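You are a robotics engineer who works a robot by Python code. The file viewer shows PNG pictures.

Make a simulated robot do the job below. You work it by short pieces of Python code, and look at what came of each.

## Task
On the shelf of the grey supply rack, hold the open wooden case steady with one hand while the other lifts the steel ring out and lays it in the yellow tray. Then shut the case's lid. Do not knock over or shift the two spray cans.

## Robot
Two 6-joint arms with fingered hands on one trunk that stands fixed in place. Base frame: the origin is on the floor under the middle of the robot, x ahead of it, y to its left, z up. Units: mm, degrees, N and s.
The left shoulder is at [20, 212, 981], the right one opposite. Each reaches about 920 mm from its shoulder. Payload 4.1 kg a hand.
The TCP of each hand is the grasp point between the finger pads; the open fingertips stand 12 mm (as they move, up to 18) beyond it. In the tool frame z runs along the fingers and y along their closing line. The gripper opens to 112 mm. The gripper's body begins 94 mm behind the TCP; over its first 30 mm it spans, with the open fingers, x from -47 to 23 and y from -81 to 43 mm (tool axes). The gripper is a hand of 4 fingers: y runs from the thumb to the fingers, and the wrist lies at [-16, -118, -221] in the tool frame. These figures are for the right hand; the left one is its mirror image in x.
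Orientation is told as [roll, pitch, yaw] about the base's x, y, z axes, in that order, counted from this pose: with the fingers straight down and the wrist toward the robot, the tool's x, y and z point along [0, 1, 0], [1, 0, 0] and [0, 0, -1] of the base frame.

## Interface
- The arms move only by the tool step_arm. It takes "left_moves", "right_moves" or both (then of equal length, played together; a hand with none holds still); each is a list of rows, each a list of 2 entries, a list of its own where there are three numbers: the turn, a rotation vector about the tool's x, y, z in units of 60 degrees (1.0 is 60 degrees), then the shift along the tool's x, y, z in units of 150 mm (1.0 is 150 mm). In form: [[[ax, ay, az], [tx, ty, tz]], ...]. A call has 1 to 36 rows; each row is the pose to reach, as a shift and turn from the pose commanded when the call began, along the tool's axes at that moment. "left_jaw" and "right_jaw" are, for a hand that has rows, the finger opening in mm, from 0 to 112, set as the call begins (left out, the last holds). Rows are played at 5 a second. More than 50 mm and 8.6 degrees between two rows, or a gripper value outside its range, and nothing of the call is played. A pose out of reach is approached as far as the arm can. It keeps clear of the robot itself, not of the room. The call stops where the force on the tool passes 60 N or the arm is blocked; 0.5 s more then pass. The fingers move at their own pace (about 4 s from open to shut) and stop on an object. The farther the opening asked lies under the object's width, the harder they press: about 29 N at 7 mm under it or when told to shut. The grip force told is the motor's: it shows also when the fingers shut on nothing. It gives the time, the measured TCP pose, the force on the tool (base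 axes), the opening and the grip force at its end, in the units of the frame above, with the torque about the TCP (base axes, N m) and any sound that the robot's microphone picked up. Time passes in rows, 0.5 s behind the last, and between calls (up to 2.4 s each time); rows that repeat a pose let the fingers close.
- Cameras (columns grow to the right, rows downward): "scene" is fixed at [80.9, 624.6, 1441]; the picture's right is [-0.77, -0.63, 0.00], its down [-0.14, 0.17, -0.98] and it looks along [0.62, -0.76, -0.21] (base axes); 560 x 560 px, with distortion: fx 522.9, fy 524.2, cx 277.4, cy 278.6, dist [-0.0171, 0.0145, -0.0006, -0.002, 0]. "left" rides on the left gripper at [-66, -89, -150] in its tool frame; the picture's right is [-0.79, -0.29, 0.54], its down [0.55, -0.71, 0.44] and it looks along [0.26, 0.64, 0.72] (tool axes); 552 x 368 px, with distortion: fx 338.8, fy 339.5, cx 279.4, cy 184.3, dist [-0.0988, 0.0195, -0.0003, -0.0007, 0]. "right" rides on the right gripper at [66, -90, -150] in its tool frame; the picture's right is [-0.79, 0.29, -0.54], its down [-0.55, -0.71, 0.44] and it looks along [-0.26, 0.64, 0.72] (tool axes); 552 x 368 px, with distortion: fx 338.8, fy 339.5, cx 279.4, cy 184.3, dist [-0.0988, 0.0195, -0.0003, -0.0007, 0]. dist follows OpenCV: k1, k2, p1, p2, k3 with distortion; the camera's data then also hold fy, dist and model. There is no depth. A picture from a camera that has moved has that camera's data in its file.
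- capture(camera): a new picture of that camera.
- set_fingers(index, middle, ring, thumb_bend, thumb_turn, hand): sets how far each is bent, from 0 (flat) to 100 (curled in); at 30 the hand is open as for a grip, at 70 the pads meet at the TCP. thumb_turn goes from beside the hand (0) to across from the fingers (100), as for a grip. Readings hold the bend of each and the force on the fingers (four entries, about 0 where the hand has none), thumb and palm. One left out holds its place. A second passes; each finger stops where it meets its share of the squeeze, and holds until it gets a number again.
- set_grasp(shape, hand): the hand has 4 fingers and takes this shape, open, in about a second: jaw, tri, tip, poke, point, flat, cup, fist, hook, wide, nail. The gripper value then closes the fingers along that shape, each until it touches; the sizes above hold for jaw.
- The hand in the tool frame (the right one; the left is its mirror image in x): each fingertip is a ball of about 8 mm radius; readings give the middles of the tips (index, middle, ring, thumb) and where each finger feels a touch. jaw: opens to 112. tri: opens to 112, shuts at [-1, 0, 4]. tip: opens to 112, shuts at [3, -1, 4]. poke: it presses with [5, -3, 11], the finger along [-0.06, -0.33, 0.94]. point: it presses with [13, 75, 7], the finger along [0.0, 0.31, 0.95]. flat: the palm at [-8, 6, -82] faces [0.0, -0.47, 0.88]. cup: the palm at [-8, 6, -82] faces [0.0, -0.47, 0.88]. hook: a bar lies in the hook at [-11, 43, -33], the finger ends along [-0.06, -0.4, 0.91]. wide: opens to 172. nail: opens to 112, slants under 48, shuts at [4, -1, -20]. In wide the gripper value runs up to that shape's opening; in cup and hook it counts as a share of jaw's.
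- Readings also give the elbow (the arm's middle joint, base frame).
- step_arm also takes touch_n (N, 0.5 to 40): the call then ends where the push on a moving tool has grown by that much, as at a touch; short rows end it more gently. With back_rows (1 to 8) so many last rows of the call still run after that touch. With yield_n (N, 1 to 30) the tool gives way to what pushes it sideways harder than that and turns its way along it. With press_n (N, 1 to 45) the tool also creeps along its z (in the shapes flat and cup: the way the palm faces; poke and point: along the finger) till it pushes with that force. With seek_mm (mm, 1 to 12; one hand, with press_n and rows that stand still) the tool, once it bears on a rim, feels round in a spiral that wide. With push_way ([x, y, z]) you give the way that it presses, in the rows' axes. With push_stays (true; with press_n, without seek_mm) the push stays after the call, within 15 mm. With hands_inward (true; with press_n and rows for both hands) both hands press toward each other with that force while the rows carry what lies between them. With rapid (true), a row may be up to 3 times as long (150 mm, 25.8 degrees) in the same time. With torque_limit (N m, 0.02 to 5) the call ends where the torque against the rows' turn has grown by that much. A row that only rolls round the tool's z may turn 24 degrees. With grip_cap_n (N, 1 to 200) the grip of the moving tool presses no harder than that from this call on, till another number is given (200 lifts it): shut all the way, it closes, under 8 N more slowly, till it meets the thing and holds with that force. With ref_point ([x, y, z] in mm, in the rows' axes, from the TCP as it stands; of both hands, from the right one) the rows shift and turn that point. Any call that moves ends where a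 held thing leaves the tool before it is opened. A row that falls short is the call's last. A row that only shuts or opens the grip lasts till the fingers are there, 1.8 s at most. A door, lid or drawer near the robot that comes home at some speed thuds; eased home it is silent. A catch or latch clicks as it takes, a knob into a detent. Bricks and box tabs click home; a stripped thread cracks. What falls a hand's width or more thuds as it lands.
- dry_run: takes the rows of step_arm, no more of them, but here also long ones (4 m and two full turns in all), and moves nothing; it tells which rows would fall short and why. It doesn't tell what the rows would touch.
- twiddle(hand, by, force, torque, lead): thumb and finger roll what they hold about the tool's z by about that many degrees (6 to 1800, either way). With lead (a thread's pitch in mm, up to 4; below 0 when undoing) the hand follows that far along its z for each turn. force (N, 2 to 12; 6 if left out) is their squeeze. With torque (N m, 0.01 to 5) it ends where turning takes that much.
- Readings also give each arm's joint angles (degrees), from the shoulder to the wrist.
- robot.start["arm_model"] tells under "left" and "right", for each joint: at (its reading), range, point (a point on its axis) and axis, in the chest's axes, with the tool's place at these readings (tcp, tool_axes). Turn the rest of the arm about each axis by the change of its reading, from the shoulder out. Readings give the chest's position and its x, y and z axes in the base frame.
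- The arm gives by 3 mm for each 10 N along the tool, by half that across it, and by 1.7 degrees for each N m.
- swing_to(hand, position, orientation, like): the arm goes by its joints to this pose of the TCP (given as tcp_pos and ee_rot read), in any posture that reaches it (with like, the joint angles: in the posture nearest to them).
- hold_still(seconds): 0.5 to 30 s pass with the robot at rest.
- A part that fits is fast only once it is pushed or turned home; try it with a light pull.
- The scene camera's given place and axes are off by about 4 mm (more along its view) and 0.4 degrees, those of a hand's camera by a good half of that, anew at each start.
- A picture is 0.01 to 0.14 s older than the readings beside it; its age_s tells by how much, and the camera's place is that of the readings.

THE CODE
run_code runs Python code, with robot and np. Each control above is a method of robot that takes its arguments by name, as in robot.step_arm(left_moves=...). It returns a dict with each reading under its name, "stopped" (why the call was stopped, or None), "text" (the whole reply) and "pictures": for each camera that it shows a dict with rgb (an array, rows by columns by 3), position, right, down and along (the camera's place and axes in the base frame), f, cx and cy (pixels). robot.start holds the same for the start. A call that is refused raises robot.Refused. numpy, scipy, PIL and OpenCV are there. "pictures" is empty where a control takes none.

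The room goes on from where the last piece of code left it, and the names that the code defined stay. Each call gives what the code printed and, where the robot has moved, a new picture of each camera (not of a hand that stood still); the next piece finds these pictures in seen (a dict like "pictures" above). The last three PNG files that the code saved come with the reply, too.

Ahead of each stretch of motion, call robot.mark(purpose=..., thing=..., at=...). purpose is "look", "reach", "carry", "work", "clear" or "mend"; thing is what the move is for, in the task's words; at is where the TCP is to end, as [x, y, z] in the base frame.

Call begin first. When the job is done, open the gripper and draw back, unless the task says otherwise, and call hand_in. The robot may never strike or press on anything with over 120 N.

Request:
begin()

```text
The code runs in /workdir/runs/start0.
time: 0.0
left_tcp_pos: [316.5, 54.7, 1337.1]
left_ee_rot: [0.0, 0.0, -9.1]
left_force: [0.4, 0.6, 0.4]
left_wrist_torque: [0.0, -0.01, 0.01]
left_gripper_width: 111.7
left_gripper_force: 0.1
left_shape: jaw
left_bend: [30.0, 30.0, 30.0, 30.0, 97.0]
left_finger forces: [0.0, 0.1, 0.1, 0.1, 0.1, 0.1]
left_fingertips: [[-11.7, 63.2, 3.9], [10.9, 64.0, 4.1], [34.1, 64.5, 0.3], [-0.2, -64.3, 2.2]]
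left_joint angles: [-67.6, 10.8, 0.0, 65.0, -38.7, 97.9, 44.2]
left_elbow: [58.3, 242.7, 1347.5]
right_tcp_pos: [334.5, -205.6, 1337.5]
right_ee_rot: [0.2, 0.0, -9.1]
right_force: [0.2, -0.1, -0.2]
right_wrist_torque: [0.02, 0.01, 0.02]
right_gripper_width: 112.1
right_gripper_force: 0.0
right_shape: jaw
right_bend: [30.0, 30.0, 30.0, 30.0, 97.0]
right_finger forces: [0.0, 0.0, 0.0, 0.0, 0.0, 0.0]
right_fingertips: [[11.8, 62.7, 4.1], [-11.5, 63.3, 3.9], [-34.5, 63.6, 0.7], [0.3, -64.1, 2.0]]
right_joint angles: [-55.6, 0.8, 0.0, 70.1, -45.2, 101.5, 45.4]
right_elbow: [43.7, -307.5, 1343.1]
chest position: [-0.1, -0.3, 979.7]
chest axes: [[1.0, 0.0, 0.0], [0.0, 1.0, 0.0], [0.0, 0.0, 1.0]]
at 0 s; pictures: scene, right, left
```

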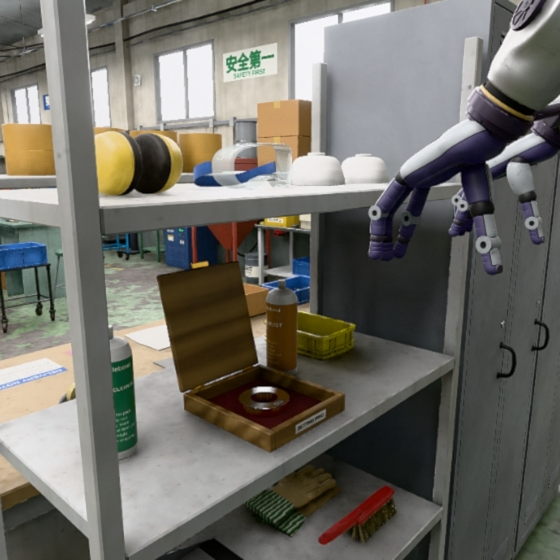

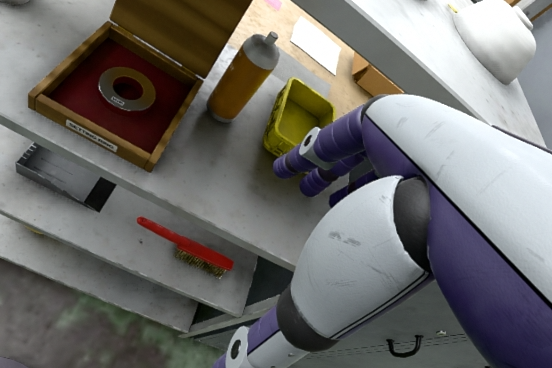

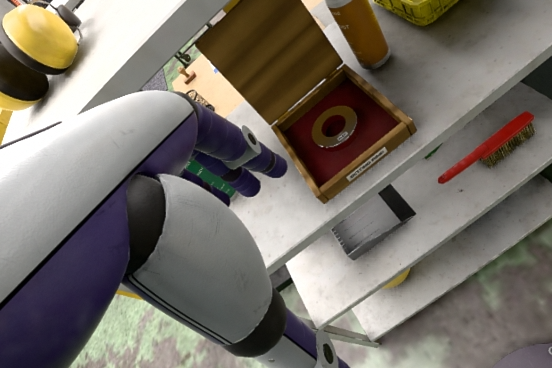

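```python
import numpy as np, cv2, json
from PIL import Image
S=robot.start
print(S.keys())
for k,p in S['pictures'].items():
    print(k,{a:(b if a!='rgb' else b.shape) for a,b in p.items()})
    Image.fromarray(p['rgb']).resize((p['rgb'].shape[1]*2,p['rgb'].shape[0]*2),Image.LANCZOS).save(f's_{k}.png')
print(S['arm_model'])
```

```text
dict_keys(['stopped', 'text', 'time', 'left_tcp_pos', 'left_ee_rot', 'left_force', 'left_wrist_torque', 'left_gripper_width', 'left_gripper_force', 'left_shape', 'left_bend', 'left_finger forces', 'left_fingertips', 'left_joint angles', 'left_elbow', 'right_tcp_pos', 'right_ee_rot', 'right_force', 'right_wrist_torque', 'right_gripper_width', 'right_gripper_force', 'right_shape', 'right_bend', 'right_finger forces', 'right_fingertips', 'right_joint angles', 'right_elbow', 'chest position', 'chest axes', 'pictures', 'arm_model'])
scene {'position': array([  80.9,  624.6, 1441. ]), 'right': array([-0.7747, -0.6323,  0.    ]), 'down': array([-0.135 ,  0.1654, -0.9769]), 'along': array([ 0.6178, -0.7568, -0.2135]), 'f': 522.9, 'cx': 277.4, 'cy': 278.6, 'fy': 524.2, 'dist': array([-0.0171,  0.0145, -0.0006, -0.002 ,  0.    ]), 'model': 'radial', 'age_s': 0.096, 'rgb': (560, 560, 3)}
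right {'position': array([ 255.3, -126. , 1488.7]), 'right': array([ 0.1553, -0.8288,  0.5375]), 'down': array([-0.7888, -0.4316, -0.4376]), 'along': array([ 0.5946, -0.356 , -0.7208]), 'f': 338.8, 'cx': 279.4, 'cy': 184.3, 'fy': 339.5, 'dist': array([-0.0988,  0.0195, -0.0003, -0.0007,  0.    ]), 'model': 'radial', 'age_s': 0.071, 'rgb': (368, 552, 3)}
left {'position': array([ 217.5,    2.5, 1487.9]), 'right': array([-0.4087, -0.7377, -0.5373]), 'down': array([-0.616 ,  0.6574, -0.4341]), 'along': array([ 0.6736,  0.1535, -0.723 ]), 'f': 338.8, 'cx': 279.4, 'cy': 184.3, 'fy': 339.5, 'dist': array([-0.0988,  0.0195, -0.0003, -0.0007,  0.    ]), 'model': 'radial', 'age_s': 0.089, 'rgb': (368, 552, 3)}
{'left': {'at': [-67.57, 10.83, 0.0, 64.98, -38.72, 97.93, 44.16], 'range': [[-129.0, 129.0], [-84.0, 118.0], [0.0, 0.0], [2.0, 147.0], [-164.0, 164.0], [-115.0, 115.0], [-172.0, 172.0]], 'point': [[20.0, 156.6, -151.4], [20.0, 211.9, 0.0], [28.0, 231.3, 109.7], [60.3, 243.2, 370.5], [90.1, 194.9, 449.1], [202.2, 89.1, 577.9], [243.8, 82.5, 522.0]], 'axis': [[0.0, 0.3429, 0.9394], [0.9244, 0.3584, -0.1308], [0.0, 0.0, 0.0], [0.9244, 0.3584, -0.1308], [-0.3699, 0.7578, -0.5376], [0.6627, 0.6207, 0.4189], [-0.5939, 0.0948, 0.799]], 'slides': [False, False, False, False, False, False, False], 'tcp': [316.2, 54.2, 356.5], 'tool_axes': [[0.1576, 0.9875, 0.0], [0.9875, -0.1576, -0.0005], [-0.0005, 0.0, -1.0]]}, 'right': {'at': [-55.62, 0.78, 0.0, 70.08, -45.24, 101.55, 45.4], 'range': [[-129.0, 129.0], [-84.0, 118.0], [0.0, 0.0], [2.0, 147.0], [-164.0, 164.0], [-115.0, 115.0], [-172.0, 172.0]], 'point': [[20.0, -156.6, -151.4], [20.0, -211.9, 0.0], [20.9, -249.0, 105.3], [43.4, -307.3, 360.9], [84.6, -272.5, 441.4], [214.6, -203.2, 578.1], [256.3, -209.8, 522.2]], 'axis': [[0.0,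 0.3429, -0.9394], [-0.8253, 0.5304, 0.1936], [0.0, 0.0, 0.0], [-0.8253, 0.5304, 0.1936], [0.5334, 0.62, 0.5753], [-0.4498, 0.784, -0.4279], [0.5951, -0.0942, -0.7981]], 'slides': [False, False, False, False, False, False, False], 'tcp': [334.2, -205.3, 356.8], 'tool_axes': [[0.1585, 0.9874, 0.0015], [0.9874, -0.1585, 0.0008], [0.0011, 0.0014, -1.0]]}}
at 0 s; pictures: s_scene.png, s_right.png, s_left.png
```

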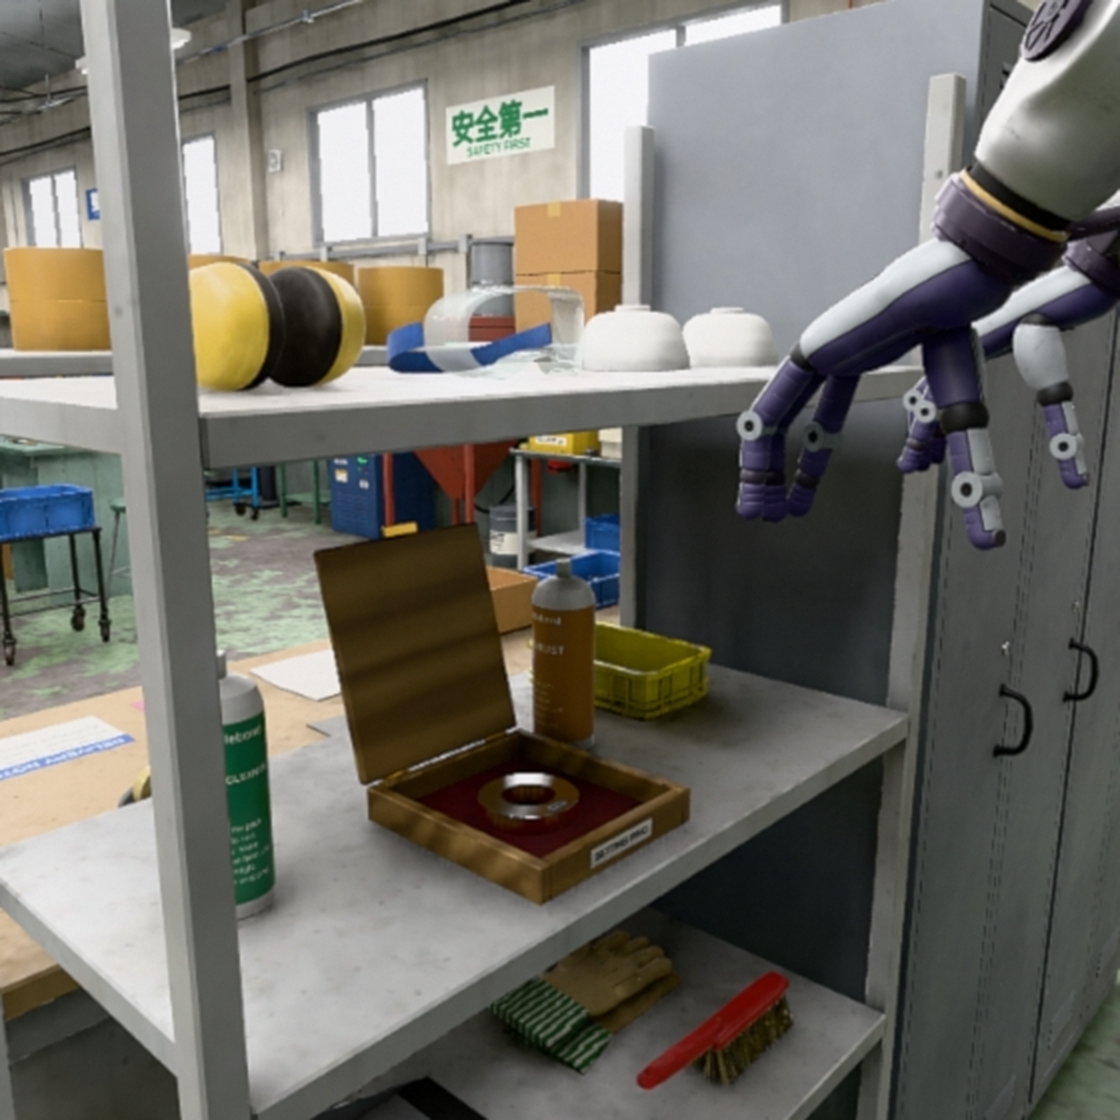

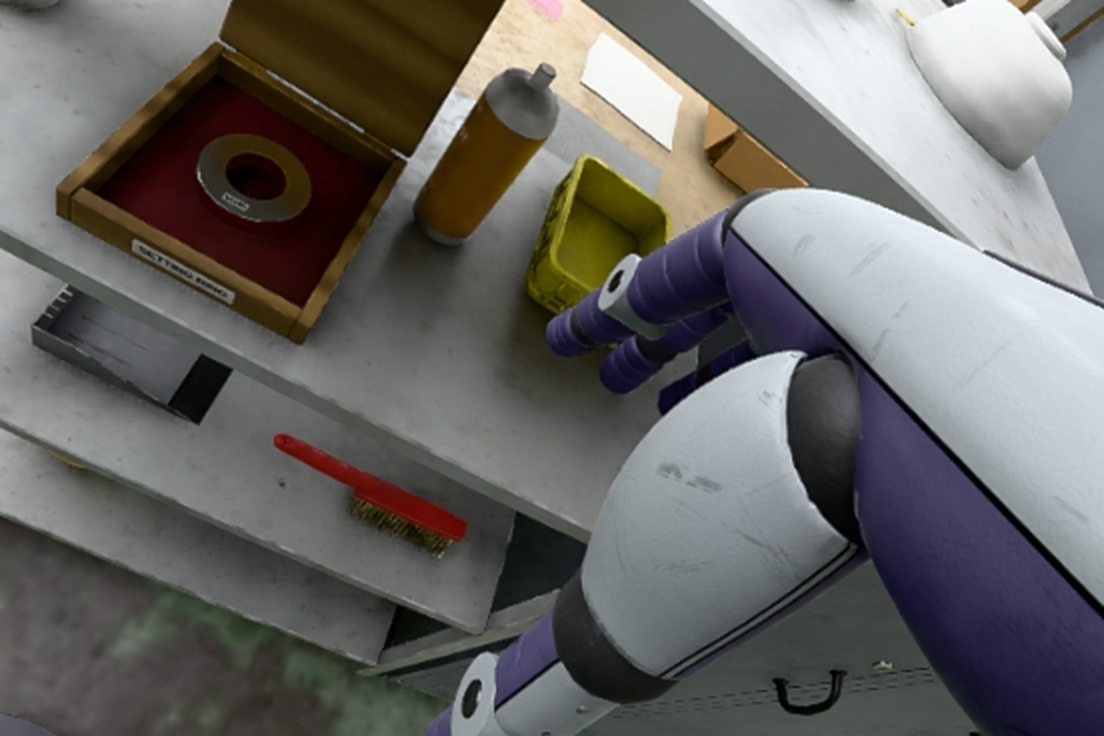

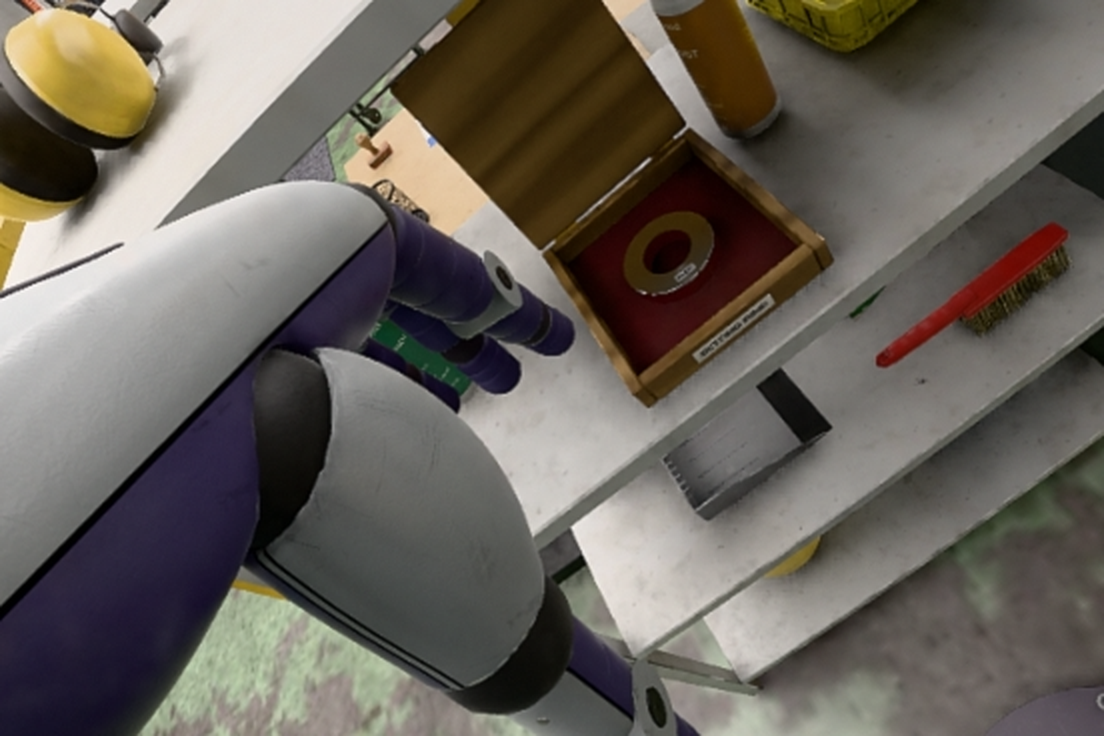

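```python
from PIL import ImageDraw
from scipy.spatial.transform import Rotation as Rot
from scipy.optimize import least_squares
P0=S['pictures']
def Kof(p): return np.array([[p['f'],0,p['cx']],[0,p.get('fy',p['f']),p['cy']],[0,0,1.]])
def Rc(p): return np.array([p['right'],p['down'],p['along']])
def ray(p,uv):
    n=cv2.undistortPoints(np.array([[uv]],float),Kof(p),np.array(p['dist'],float))[0,0]
    d=Rc(p).T@np.array([n[0],n[1],1.]); return np.array(p['position'],float),d/np.linalg.norm(d)
def proj(p,X):
    X=np.atleast_2d(np.array(X,float)); c=(X-p['position'])@Rc(p).T
    return cv2.projectPoints(c,np.zeros(3),np.zeros(3),Kof(p),np.array(p['dist'],float))[0][:,0]
def tri(*obs):
    A=np.zeros((3,3));b=np.zeros(3)
    for p,uv in obs:
        o,d=ray(p,uv);M=np.eye(3)-np.outer(d,d);A+=M;b+=M@o
    X=np.linalg.solve(A,b)
    return X.round(1),[float(np.linalg.norm(proj(p,X)[0]-uv).round(1)) for p,uv in obs]
def onz(p,uv,z):
    o,d=ray(p,uv);return (o+d*(z-o[2])/d[2]).round(1)
def crop(p,box,sc,name,step=10,gain=1.0,pts=None,lines=None):
    x0,y0,x1,y1=box
    a=np.clip(255*(p['rgb']/255.)**(1/gain),0,255).astype(np.uint8)
    im=Image.fromarray(a).crop(box).resize(((x1-x0)*sc,(y1-y0)*sc),Image.BICUBIC)
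    d=ImageDraw.Draw(im)
    T=lambda u,v:((u-x0+.5)*sc,(v-y0+.5)*sc)
    for x in range((x0//step+1)*step,x1,step):
        X=T(x,0)[0]; d.line([X,0,X,8],fill='cyan'); d.text((X+2,8),str(x),fill='cyan')
        for y in range((y0//step+1)*step,y1,step):
            Y=T(0,y)[1]; d.ellipse([X-1,Y-1,X+1,Y+1],fill='cyan')
    for y in range((y0//step+1)*step,y1,step):
        Y=T(0,y)[1]; d.line([0,Y,8,Y],fill='cyan'); d.text((10,Y-5),str(y),fill='cyan')
    if pts is not None:
        for u,v in proj(p,pts):
            X,Y=T(u,v); d.ellipse([X-2,Y-2,X+2,Y+2],fill='lime')
    if lines is not None:
        for L in lines:
            L=np.array(L,float); Q=np.concatenate([np.linspace(L[i],L[i+1],8) for i in range(len(L)-1)])
            d.line([T(u,v) for u,v in proj(p,Q)],fill='lime')
    im.save(name)
crop(P0['scene'],(145,250,365,460),5,'c1.png',gain=1.5)
crop(P0['right'],(15,0,235,185),5,'c2.png',gain=1.5)
crop(P0['left'],(185,0,425,210),5,'c3.png',gain=1.5)
```

```text
at 0 s; pictures: c1.png, c2.png, c3.png
```

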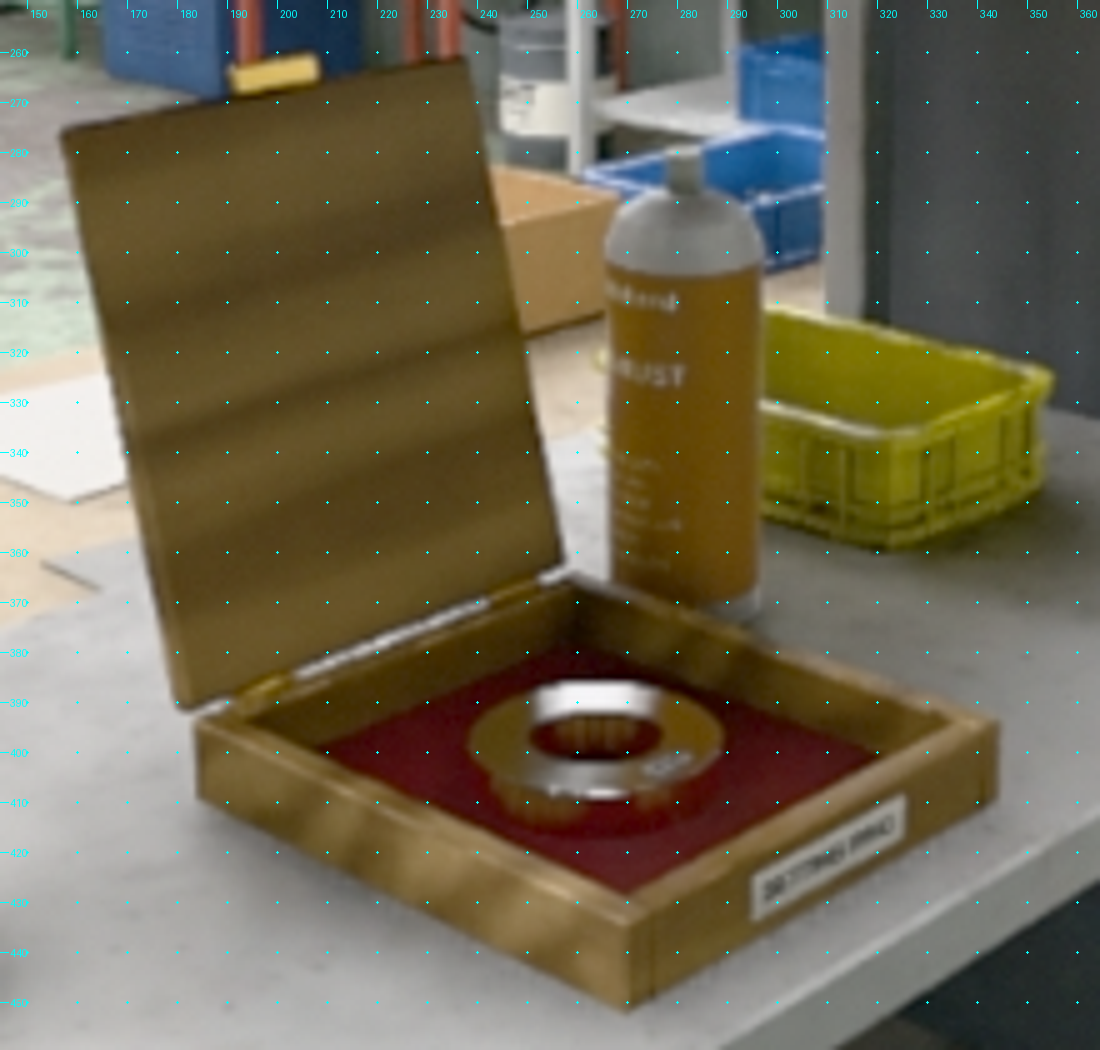

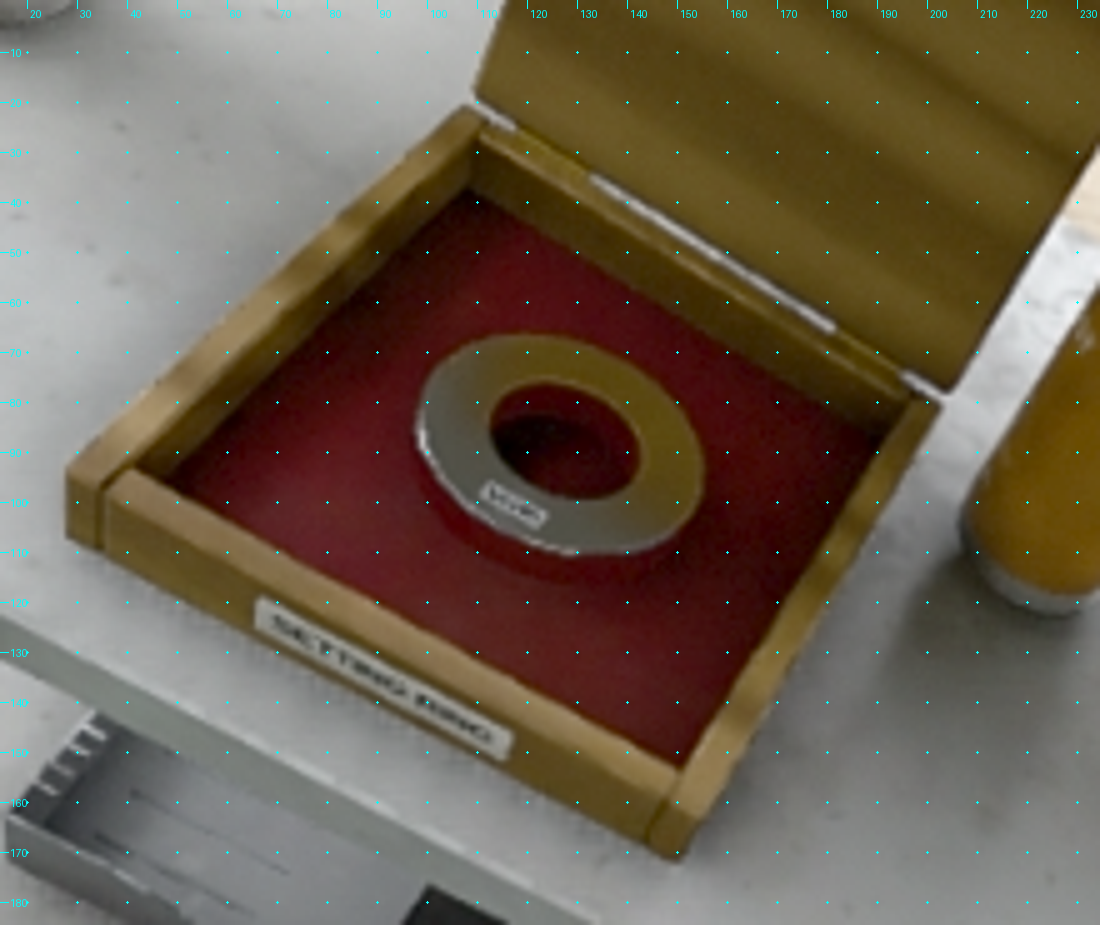

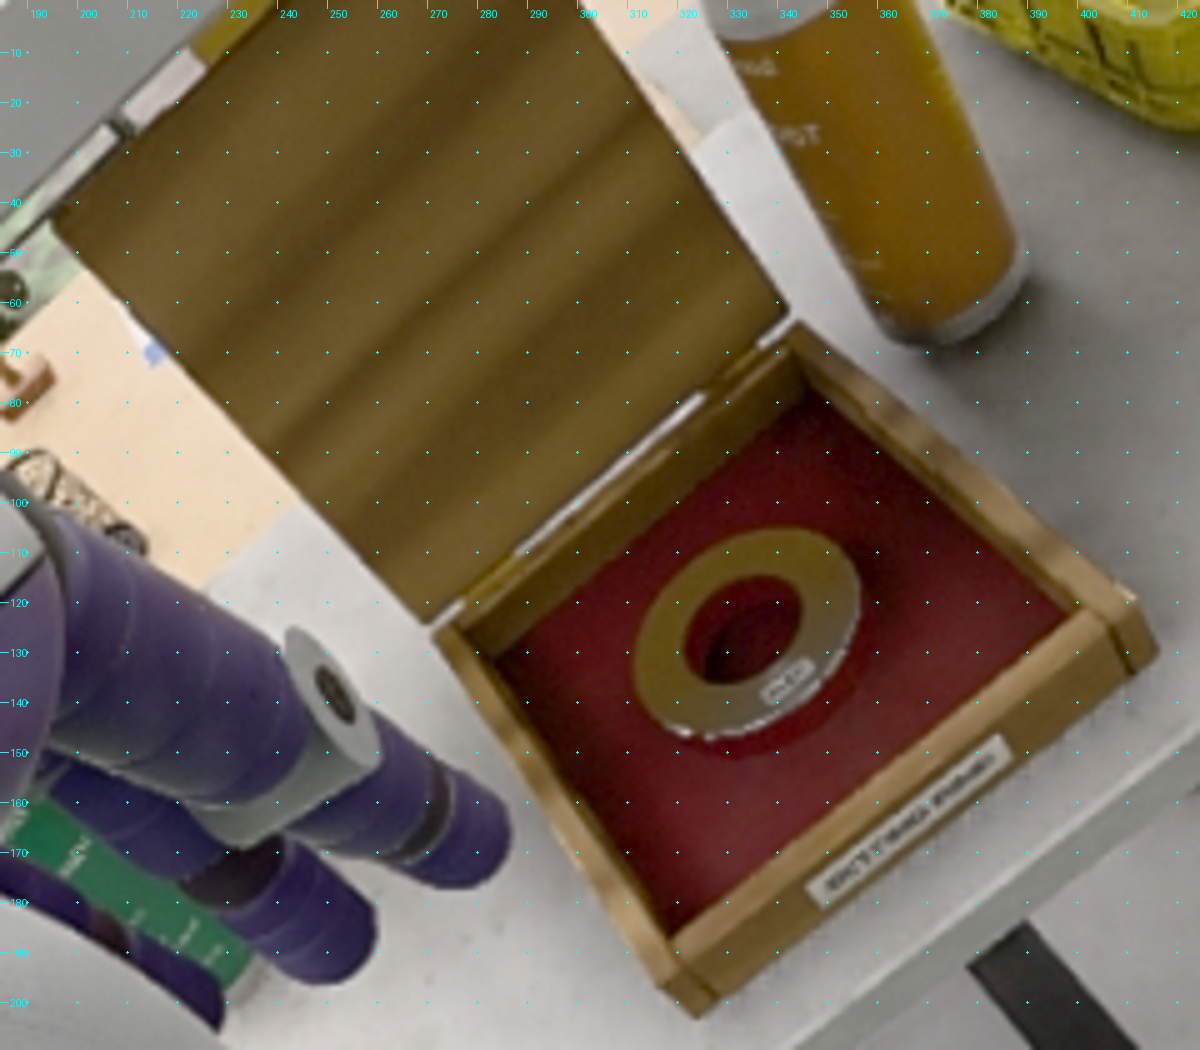

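```python
sc,rc,lc=P0['scene'],P0['right'],P0['left']
s=lambda X,Y:(sc,(145+X/5-.5,250+Y/5-.5))
r=lambda X,Y:(rc,(15+X/5-.5,Y/5-.5))
l=lambda X,Y:(lc,(185+X/5-.5,Y/5-.5))
s2=lambda X,Y:(sc,(X/2-.5,Y/2-.5)); r2=lambda X,Y:(rc,(X/2-.5,Y/2-.5)); l2=lambda X,Y:(lc,(X/2-.5,Y/2-.5))
OBS={
'FLtop':[s(630,925),r(67,470),l(663,990)],
'FLbot':[s(628,1014),r(68,537),l(697,1019)],
'FRtop':[s(1000,722),r(692,820),l(1135,597)],
'FRbot':[s(997,797),r(677,863),l(1160,652)],
'BLtop':[s(194,722),r(467,103),l(432,636)],
'BRtop':[s(572,572),r(942,404),l(797,319)],
'BLbot':[s(197,797)],
'ringc':[s(596,738),r(562,442),l(746,632)],
'ringlabel':[s(668,767),r(515,503),l(788,682)],
'lidBL':[s(188,712),r(474,92),l(428,626)],
'lidBR':[s(566,562),r(949,390),l(790,312)],
'lidTL':[s(68,133),l(52,218)],
'lblTL':[s(752,875),r(257,597),l(806,886)],
'lblBR':[s(905,838),r(510,762),l(1013,760)],
'floorBR':[s(572,643),l(808,392)],
'floorBL':[r(469,190),l(494,660)],
}
for k,o in OBS.items():
    if len(o)>1: print(k,*tri(*o), tri(*o[1:])[0] if len(o)>2 else '')
print('can top',tri(s2(563,561),r2(547,69)))
crop(P0['scene'],(250,290,470,400),5,'c1.png',gain=1.5)
crop(P0['right'],(190,10,390,200),5,'c2.png',gain=1.5)
crop(P0['left'],(310,0,552,130),5,'c3.png',gain=1.5)
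```

```text
FLtop [ 560.4   58.3 1034.4] [2.6, 3.2, 0.5] [ 558.5   57.4 1040.3]
FLbot [ 561.8   58.4 1003.8] [3.0, 2.3, 1.0] [ 558.6   56.9 1012.5]
FRtop [ 548.3 -136.7 1036.8] [2.7, 2.2, 2.6] [ 536.7 -133.4 1057.5]
FRbot [ 549.8 -138.2 1005.6] [2.6, 2.3, 1.3] [ 543.8 -136.1 1018.9]
BLtop [ 777.6   46.3 1035.4] [2.4, 2.2, 0.6] [ 770.3   44.9 1044.1]
BRtop [ 764.8 -148.5 1037.1] [2.1, 1.7, 1.2] [ 752.2 -146.1 1050.5]
ringc [ 662.3  -45.  1029.5] [2.0, 2.3, 1.0] [ 652.4  -45.3 1042.6]
ringlabel [ 628.7  -43.5 1029.7] [2.9, 2.6, 0.9] [ 624.3  -43.4 1038.7]
lidBL [ 781.3   45.5 1038. ] [2.3, 2.5, 0.8] [ 769.1   43.1 1050.7]
lidBR [ 768.  -148.3 1040.8] [2.1, 2.1, 0.9] [ 757.  -146.1 1052.7]
lidTL [ 841.1   39.3 1244.2] [1.6, 1.6] 
lblTL [5.5650e+02 3.0000e-01 1.0285e+03] [2.3, 2.0, 1.0] [ 5.5140e+02 -8.0000e-01  1.0388e+03]
lblBR [ 551.9  -79.8 1012. ] [3.0, 2.6, 0.7] [ 552.7  -79.3 1015.3]
floorBR [ 755.1 -137.1 1010.8] [1.7, 1.7] 
floorBL [ 755.2   32.5 1023.7] [0.4, 0.4] 
can top (array([ 747.9, -202.2, 1208.3]), [1.3, 1.8])
at 0 s; pictures: c1.png, c2.png, c3.png
```

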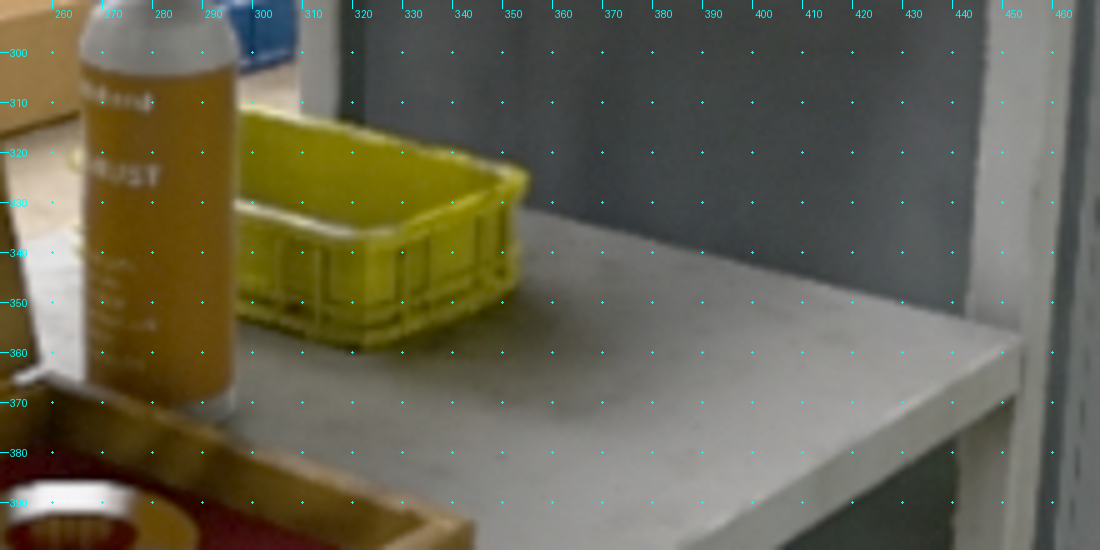

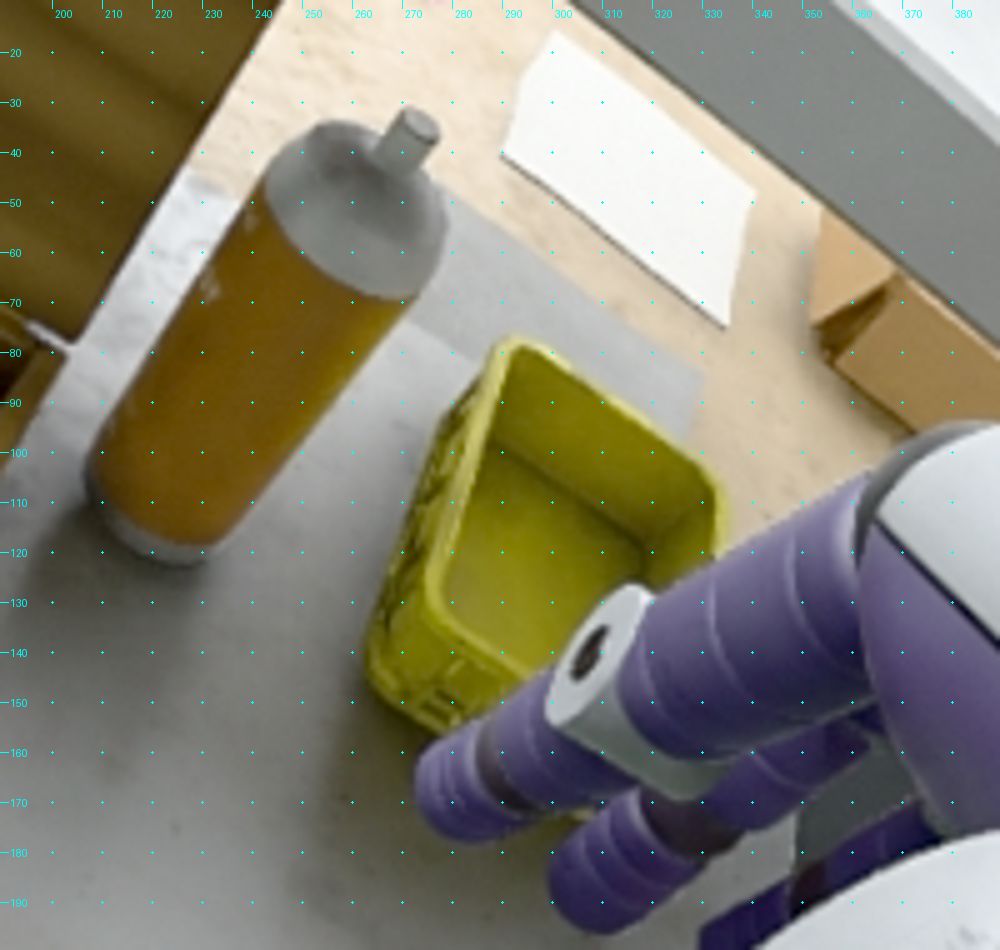

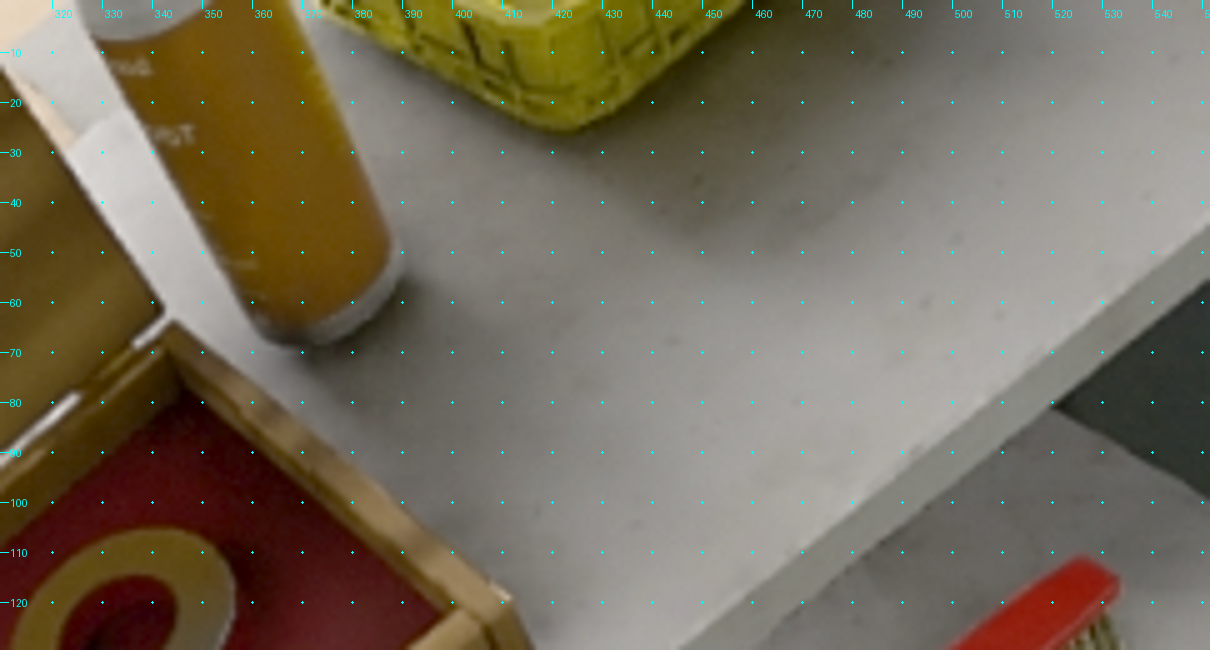

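```python
def pert(p,x):
    q=dict(p); R=Rot.from_rotvec(np.radians(x[3:6])).as_matrix()
    q['position']=p['position']+x[:3]
    for k in('right','down','along'): q[k]=R@p[k]
    return q
names=[k for k,o in OBS.items() if len(o)>1]
cams=[sc,rc,lc]
def idx(p): return [i for i,c in enumerate(cams) if c is p][0]
def res(x):
    C=[pert(c,x[6*i:6*i+6]) for i,c in enumerate(cams)]
    X=dict(zip(names,x[18:].reshape(-1,3))); R=[]
    for k in names:
        for p,uv in OBS[k]: R+=list((proj(C[idx(p)],X[k])[0]-uv)/0.6)
    R+=list(x[:3]/4)+list(x[3:6]/.3)+list(x[6:9]/2)+list(x[9:12]/.2)+list(x[12:15]/2)+list(x[15:18]/.2)
    zt=[X[k][2] for k in('FLtop','FRtop','BLtop','BRtop')]; R+=list((zt-np.mean(zt))/.5)
    R+=[(X['FLbot'][2]-X['FRbot'][2])/.5]+list((X['FLbot']-X['FLtop'])[:2]/.5)+list((X['FRbot']-X['FRtop'])[:2]/.5)
    return R
x0=np.concatenate([np.zeros(18)]+[tri(*OBS[k])[0] for k in names])
so=least_squares(res,x0); print(so.cost,so.x[:18].round(2).reshape(3,6))
for k,X in zip(names,so.x[18:].reshape(-1,3)): print(k,X.round(1))
SC,RC,LC=[pert(c,so.x[6*i:6*i+6]) for i,c in enumerate(cams)]
scx=so.x[:6].copy()
h=lambda X,Y:(X/2-.5,Y/2-.5)
zs=1005
print('shelf front', [onz(SC,h(*a),zs) for a in[(258,1112),(908,714),(0,851),(0,880),(175,1045)]], onz(RC,h(0,228),zs),onz(RC,h(590,528),zs),onz(LC,h(535,535),zs),onz(LC,h(1104,88),zs))
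for z in (1345,1360,1375):
    print(z,'upper top', [onz(SC,h(*a),z) for a in[(202,421),(760,380)]],onz(RC,h(700,0),z),onz(RC,h(960,230),z),onz(LC,h(365,0),z),onz(LC,h(160,222),z))
for z in (1320,1330,1340):
    print(z,'upper bot', [onz(SC,h(*a),z) for a in[(206,468),(740,413)]],onz(RC,h(585,0),z),onz(RC,h(805,182),z),onz(LC,h(455,5),z),onz(LC,h(290,170),z))
```

```text
16.787887715217824 [[ 1.88  0.03  1.4   0.11 -0.17  0.19]
 [-0.93 -0.8   0.6  -0.09  0.14 -0.  ]
 [ 0.46  0.8  -0.95  0.19  0.   -0.  ]]
FLtop [ 562.9   59.6 1033.2]
FLbot [ 563.1   59.6 1003.3]
FRtop [ 552.  -137.1 1033.4]
FRbot [ 552.2 -137.3 1003.4]
BLtop [ 781.5   47.7 1033.3]
BRtop [ 770.3 -148.7 1033.4]
ringc [ 665.5  -44.  1027.3]
ringlabel [ 631.9  -42.6 1027.6]
lidBL [ 785.1   47.1 1036.1]
lidBR [ 772.9 -148.3 1037.8]
lidTL [ 845.2   41.4 1244.4]
lblTL [ 558.7    1.4 1026.9]
lblBR [ 554.7  -79.2 1009.8]
floorBR [ 758.4 -134.4 1010.5]
floorBL [ 767.4   35.3 1010.9]
shelf front [array([ 544.3,  334.3, 1005. ]), array([ 495.4, -522.1, 1005. ]), array([ 979.8,  291.2, 1005. ]), array([ 929.1,  312.8, 1005. ]), array([ 633.9,  332.9, 1005. ])] [ 531.7   80.9 1005. ] [ 505.4 -427.1 1005. ] [ 538.4  208.6 1005. ] [ 504.6 -373.9 1005. ]
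1345 upper top [array([1123.8,  -25.1, 1345. ]), array([ 1090.9, -1232.7,  1345. ])] [ 681.9 -243.1 1345. ] [ 670.4 -502.  1345. ] [ 728.6    4.7 1345. ] [ 730.8  224.2 1345. ]
1360 upper top [array([ 963.4,   75. , 1360. ]), array([ 935.6, -946.6, 1360. ])] [ 637.4 -231.  1360. ] [ 627.1 -463.  1360. ] [ 674.7    4.5 1360. ] [ 676.6  200.9 1360. ]
1375 upper top [array([ 803.1,  175.1, 1375. ]), array([ 780.4, -660.6, 1375. ])] [ 593.  -218.9 1375. ] [ 583.9 -424.  1375. ] [ 620.7    4.4 1375. ] [ 622.4  177.5 1375. ]
1320 upper bot [array([ 934.5,   92.6, 1320. ]), array([ 868.7, -765.3, 1320. ])] [ 640.  -181.2 1320. ] [ 624.1 -355.9 1320. ] [ 671.4  -35.2 1320. ] [ 677.4  118.7 1320. ]
1330 upper bot [array([ 864.9,  136.1, 1330. ]), array([ 804.5, -651.7, 1330. ])] [ 617.3 -178.  1330. ] [ 602.3 -342.4 1330. ] [ 644.2  -32.9 1330. ] [ 649.9  111.7 1330. ]
1340 upper bot [array([ 795.3,  179.5, 1340. ]), array([ 740.3, -538.2, 1340. ])] [ 594.5 -174.7 1340. ] [ 580.4 -328.9 1340. ] [ 617.1  -30.6 1340. ] [ 622.4  104.8 1340. ]
at 0 s; pictures: none, as the robot has not moved
```

```python
zs=1003.4
s3=lambda X,Y:(SC,(250+X/5-.5,290+Y/5-.5)); r3=lambda X,Y:(RC,(190+X/5-.5,10+Y/5-.5)); l3=lambda X,Y:(LC,(310+X/5-.5,Y/5-.5))
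print('tray FL rim',tri(s3(365,237),r3(432,603),l3(535,18)))
print('tray FL bot',onz(*s3(365,350),zs),onz(*r3(368,680),zs),onz(*l3(565,132),zs))
print('tray FR bot',onz(*s3(520,288),zs))
print('tray BL rim',tri(s3(70,160),r3(512,340)))
for z in(1055,1060,1065):
    print(z,[onz(*a,z)[:2] for a in (s3(365,240),s3(528,177),s3(240,108),s3(68,160),r3(425,600),r3(510,337),r3(718,480),r3(728,540),r3(520,690))])
print('tray floor',onz(*r3(490,440),zs+3),onz(*r3(645,545),zs+3))
print('orange can',tri((SC,h(563,561)),(RC,h(547,69))), onz(*r3(150,560),zs), onz(*l3(340,340),zs))
print('green can base front',onz(SC,h(240,919),zs),onz(SC,h(275,900),zs),'top',onz(SC,h(218,652),1207))
for nm,pp in (('R',[(RC,r(*a)[1]) for a in[(417,425),(440,365),(530,332),(640,365),(705,465),(680,528),(590,555),(480,522)]]),('L',[(LC,l(*a)[1]) for a in[(633,668),(680,570),(785,526),(850,560),(861,610),(820,688),(710,739),(652,718)]])):
    Q=np.array([onz(*a,1027.4)[:2] for a in pp]); f=least_squares(lambda x:np.linalg.norm(Q-x[:2],axis=1)-x[2],[665,-44,45]); print(nm,f.x,f.fun.round(1))
Q=np.array([onz(RC,r(*a)[1],1027.4)[:2] for a in[(490,428),(550,381),(615,402),(641,455),(585,499),(520,480)]]);f=least_squares(lambda x:np.linalg.norm(Q-x[:2],axis=1)-x[2],[665,-44,25]); print('bore',f.x)
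crop(SC,(225,370,305,430),12,'c1.png',gain=2)
crop(SC,(150,250,250,300),10,'c2.png',gain=1.5)
crop(RC,(85,55,170,130),12,'c3.png',gain=2)
```

```text
tray FL rim (array([ 720.2, -308.5, 1062.8]), [0.5, 0.2, 0.7])
tray FL bot [ 725.6 -319.1 1003.4] [ 724.8 -313.3 1003.4] [ 728.9 -311.  1003.4]
tray FR bot [ 713.7 -435.8 1003.4]
tray BL rim (array([ 903.3, -318. , 1060. ]), [0.4, 0.4])
1055 [array([ 728.9, -322.3]), array([ 720.7, -452. ]), array([ 907.3, -462.2]), array([ 917.2, -331.6]), array([ 727.7, -308.2]), array([ 910.3, -318.8]), array([ 907.2, -442.7]), array([ 870.4, -451.6]), array([ 710.6, -356.4])]
1060 [array([ 720.5, -310.1]), array([ 712.5, -438.1]), array([ 896.7, -448.1]), array([ 906.4, -319.2]), array([ 722.2, -306.1]), array([ 902.8, -316.6]), array([ 899.7, -439.1]), array([ 863.3, -447.8]), array([ 705.4, -353.8])]
1065 [array([ 712.2, -297.9]), array([ 704.3, -424.2]), array([ 886. , -434.1]), array([ 895.6, -306.9]), array([ 716.8, -304. ]), array([ 895.2, -314.4]), array([ 892.2, -435.4]), array([ 856.2, -444.1]), array([ 700.1, -351.1])]
tray floor [ 901.5 -342.  1006.4] [ 897.2 -437.  1006.4]
orange can (array([ 755. , -204.1, 1206.2]), [0.1, 0.2]) [ 724.  -212.2 1003.4] [ 727.  -190.7 1003.4]
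green can base front [ 729.1  221.  1003.4] [ 731.3  187.5 1003.4] top [ 757.4  204.8 1207. ]
R [666.85124748 -44.71435814  46.65503641] [-0.1 -1.  -0.2  1.3 -0.5 -0.6 -0.3  1.4]
L [666.57630387 -44.45722301  46.78345631] [-0.6  0.4  0.2 -0.5  0.1  0.2  0.2  0. ]
bore [667.67743299 -44.48797492  24.95189281]
at 0 s; pictures: c1.png, c2.png, c3.png
```

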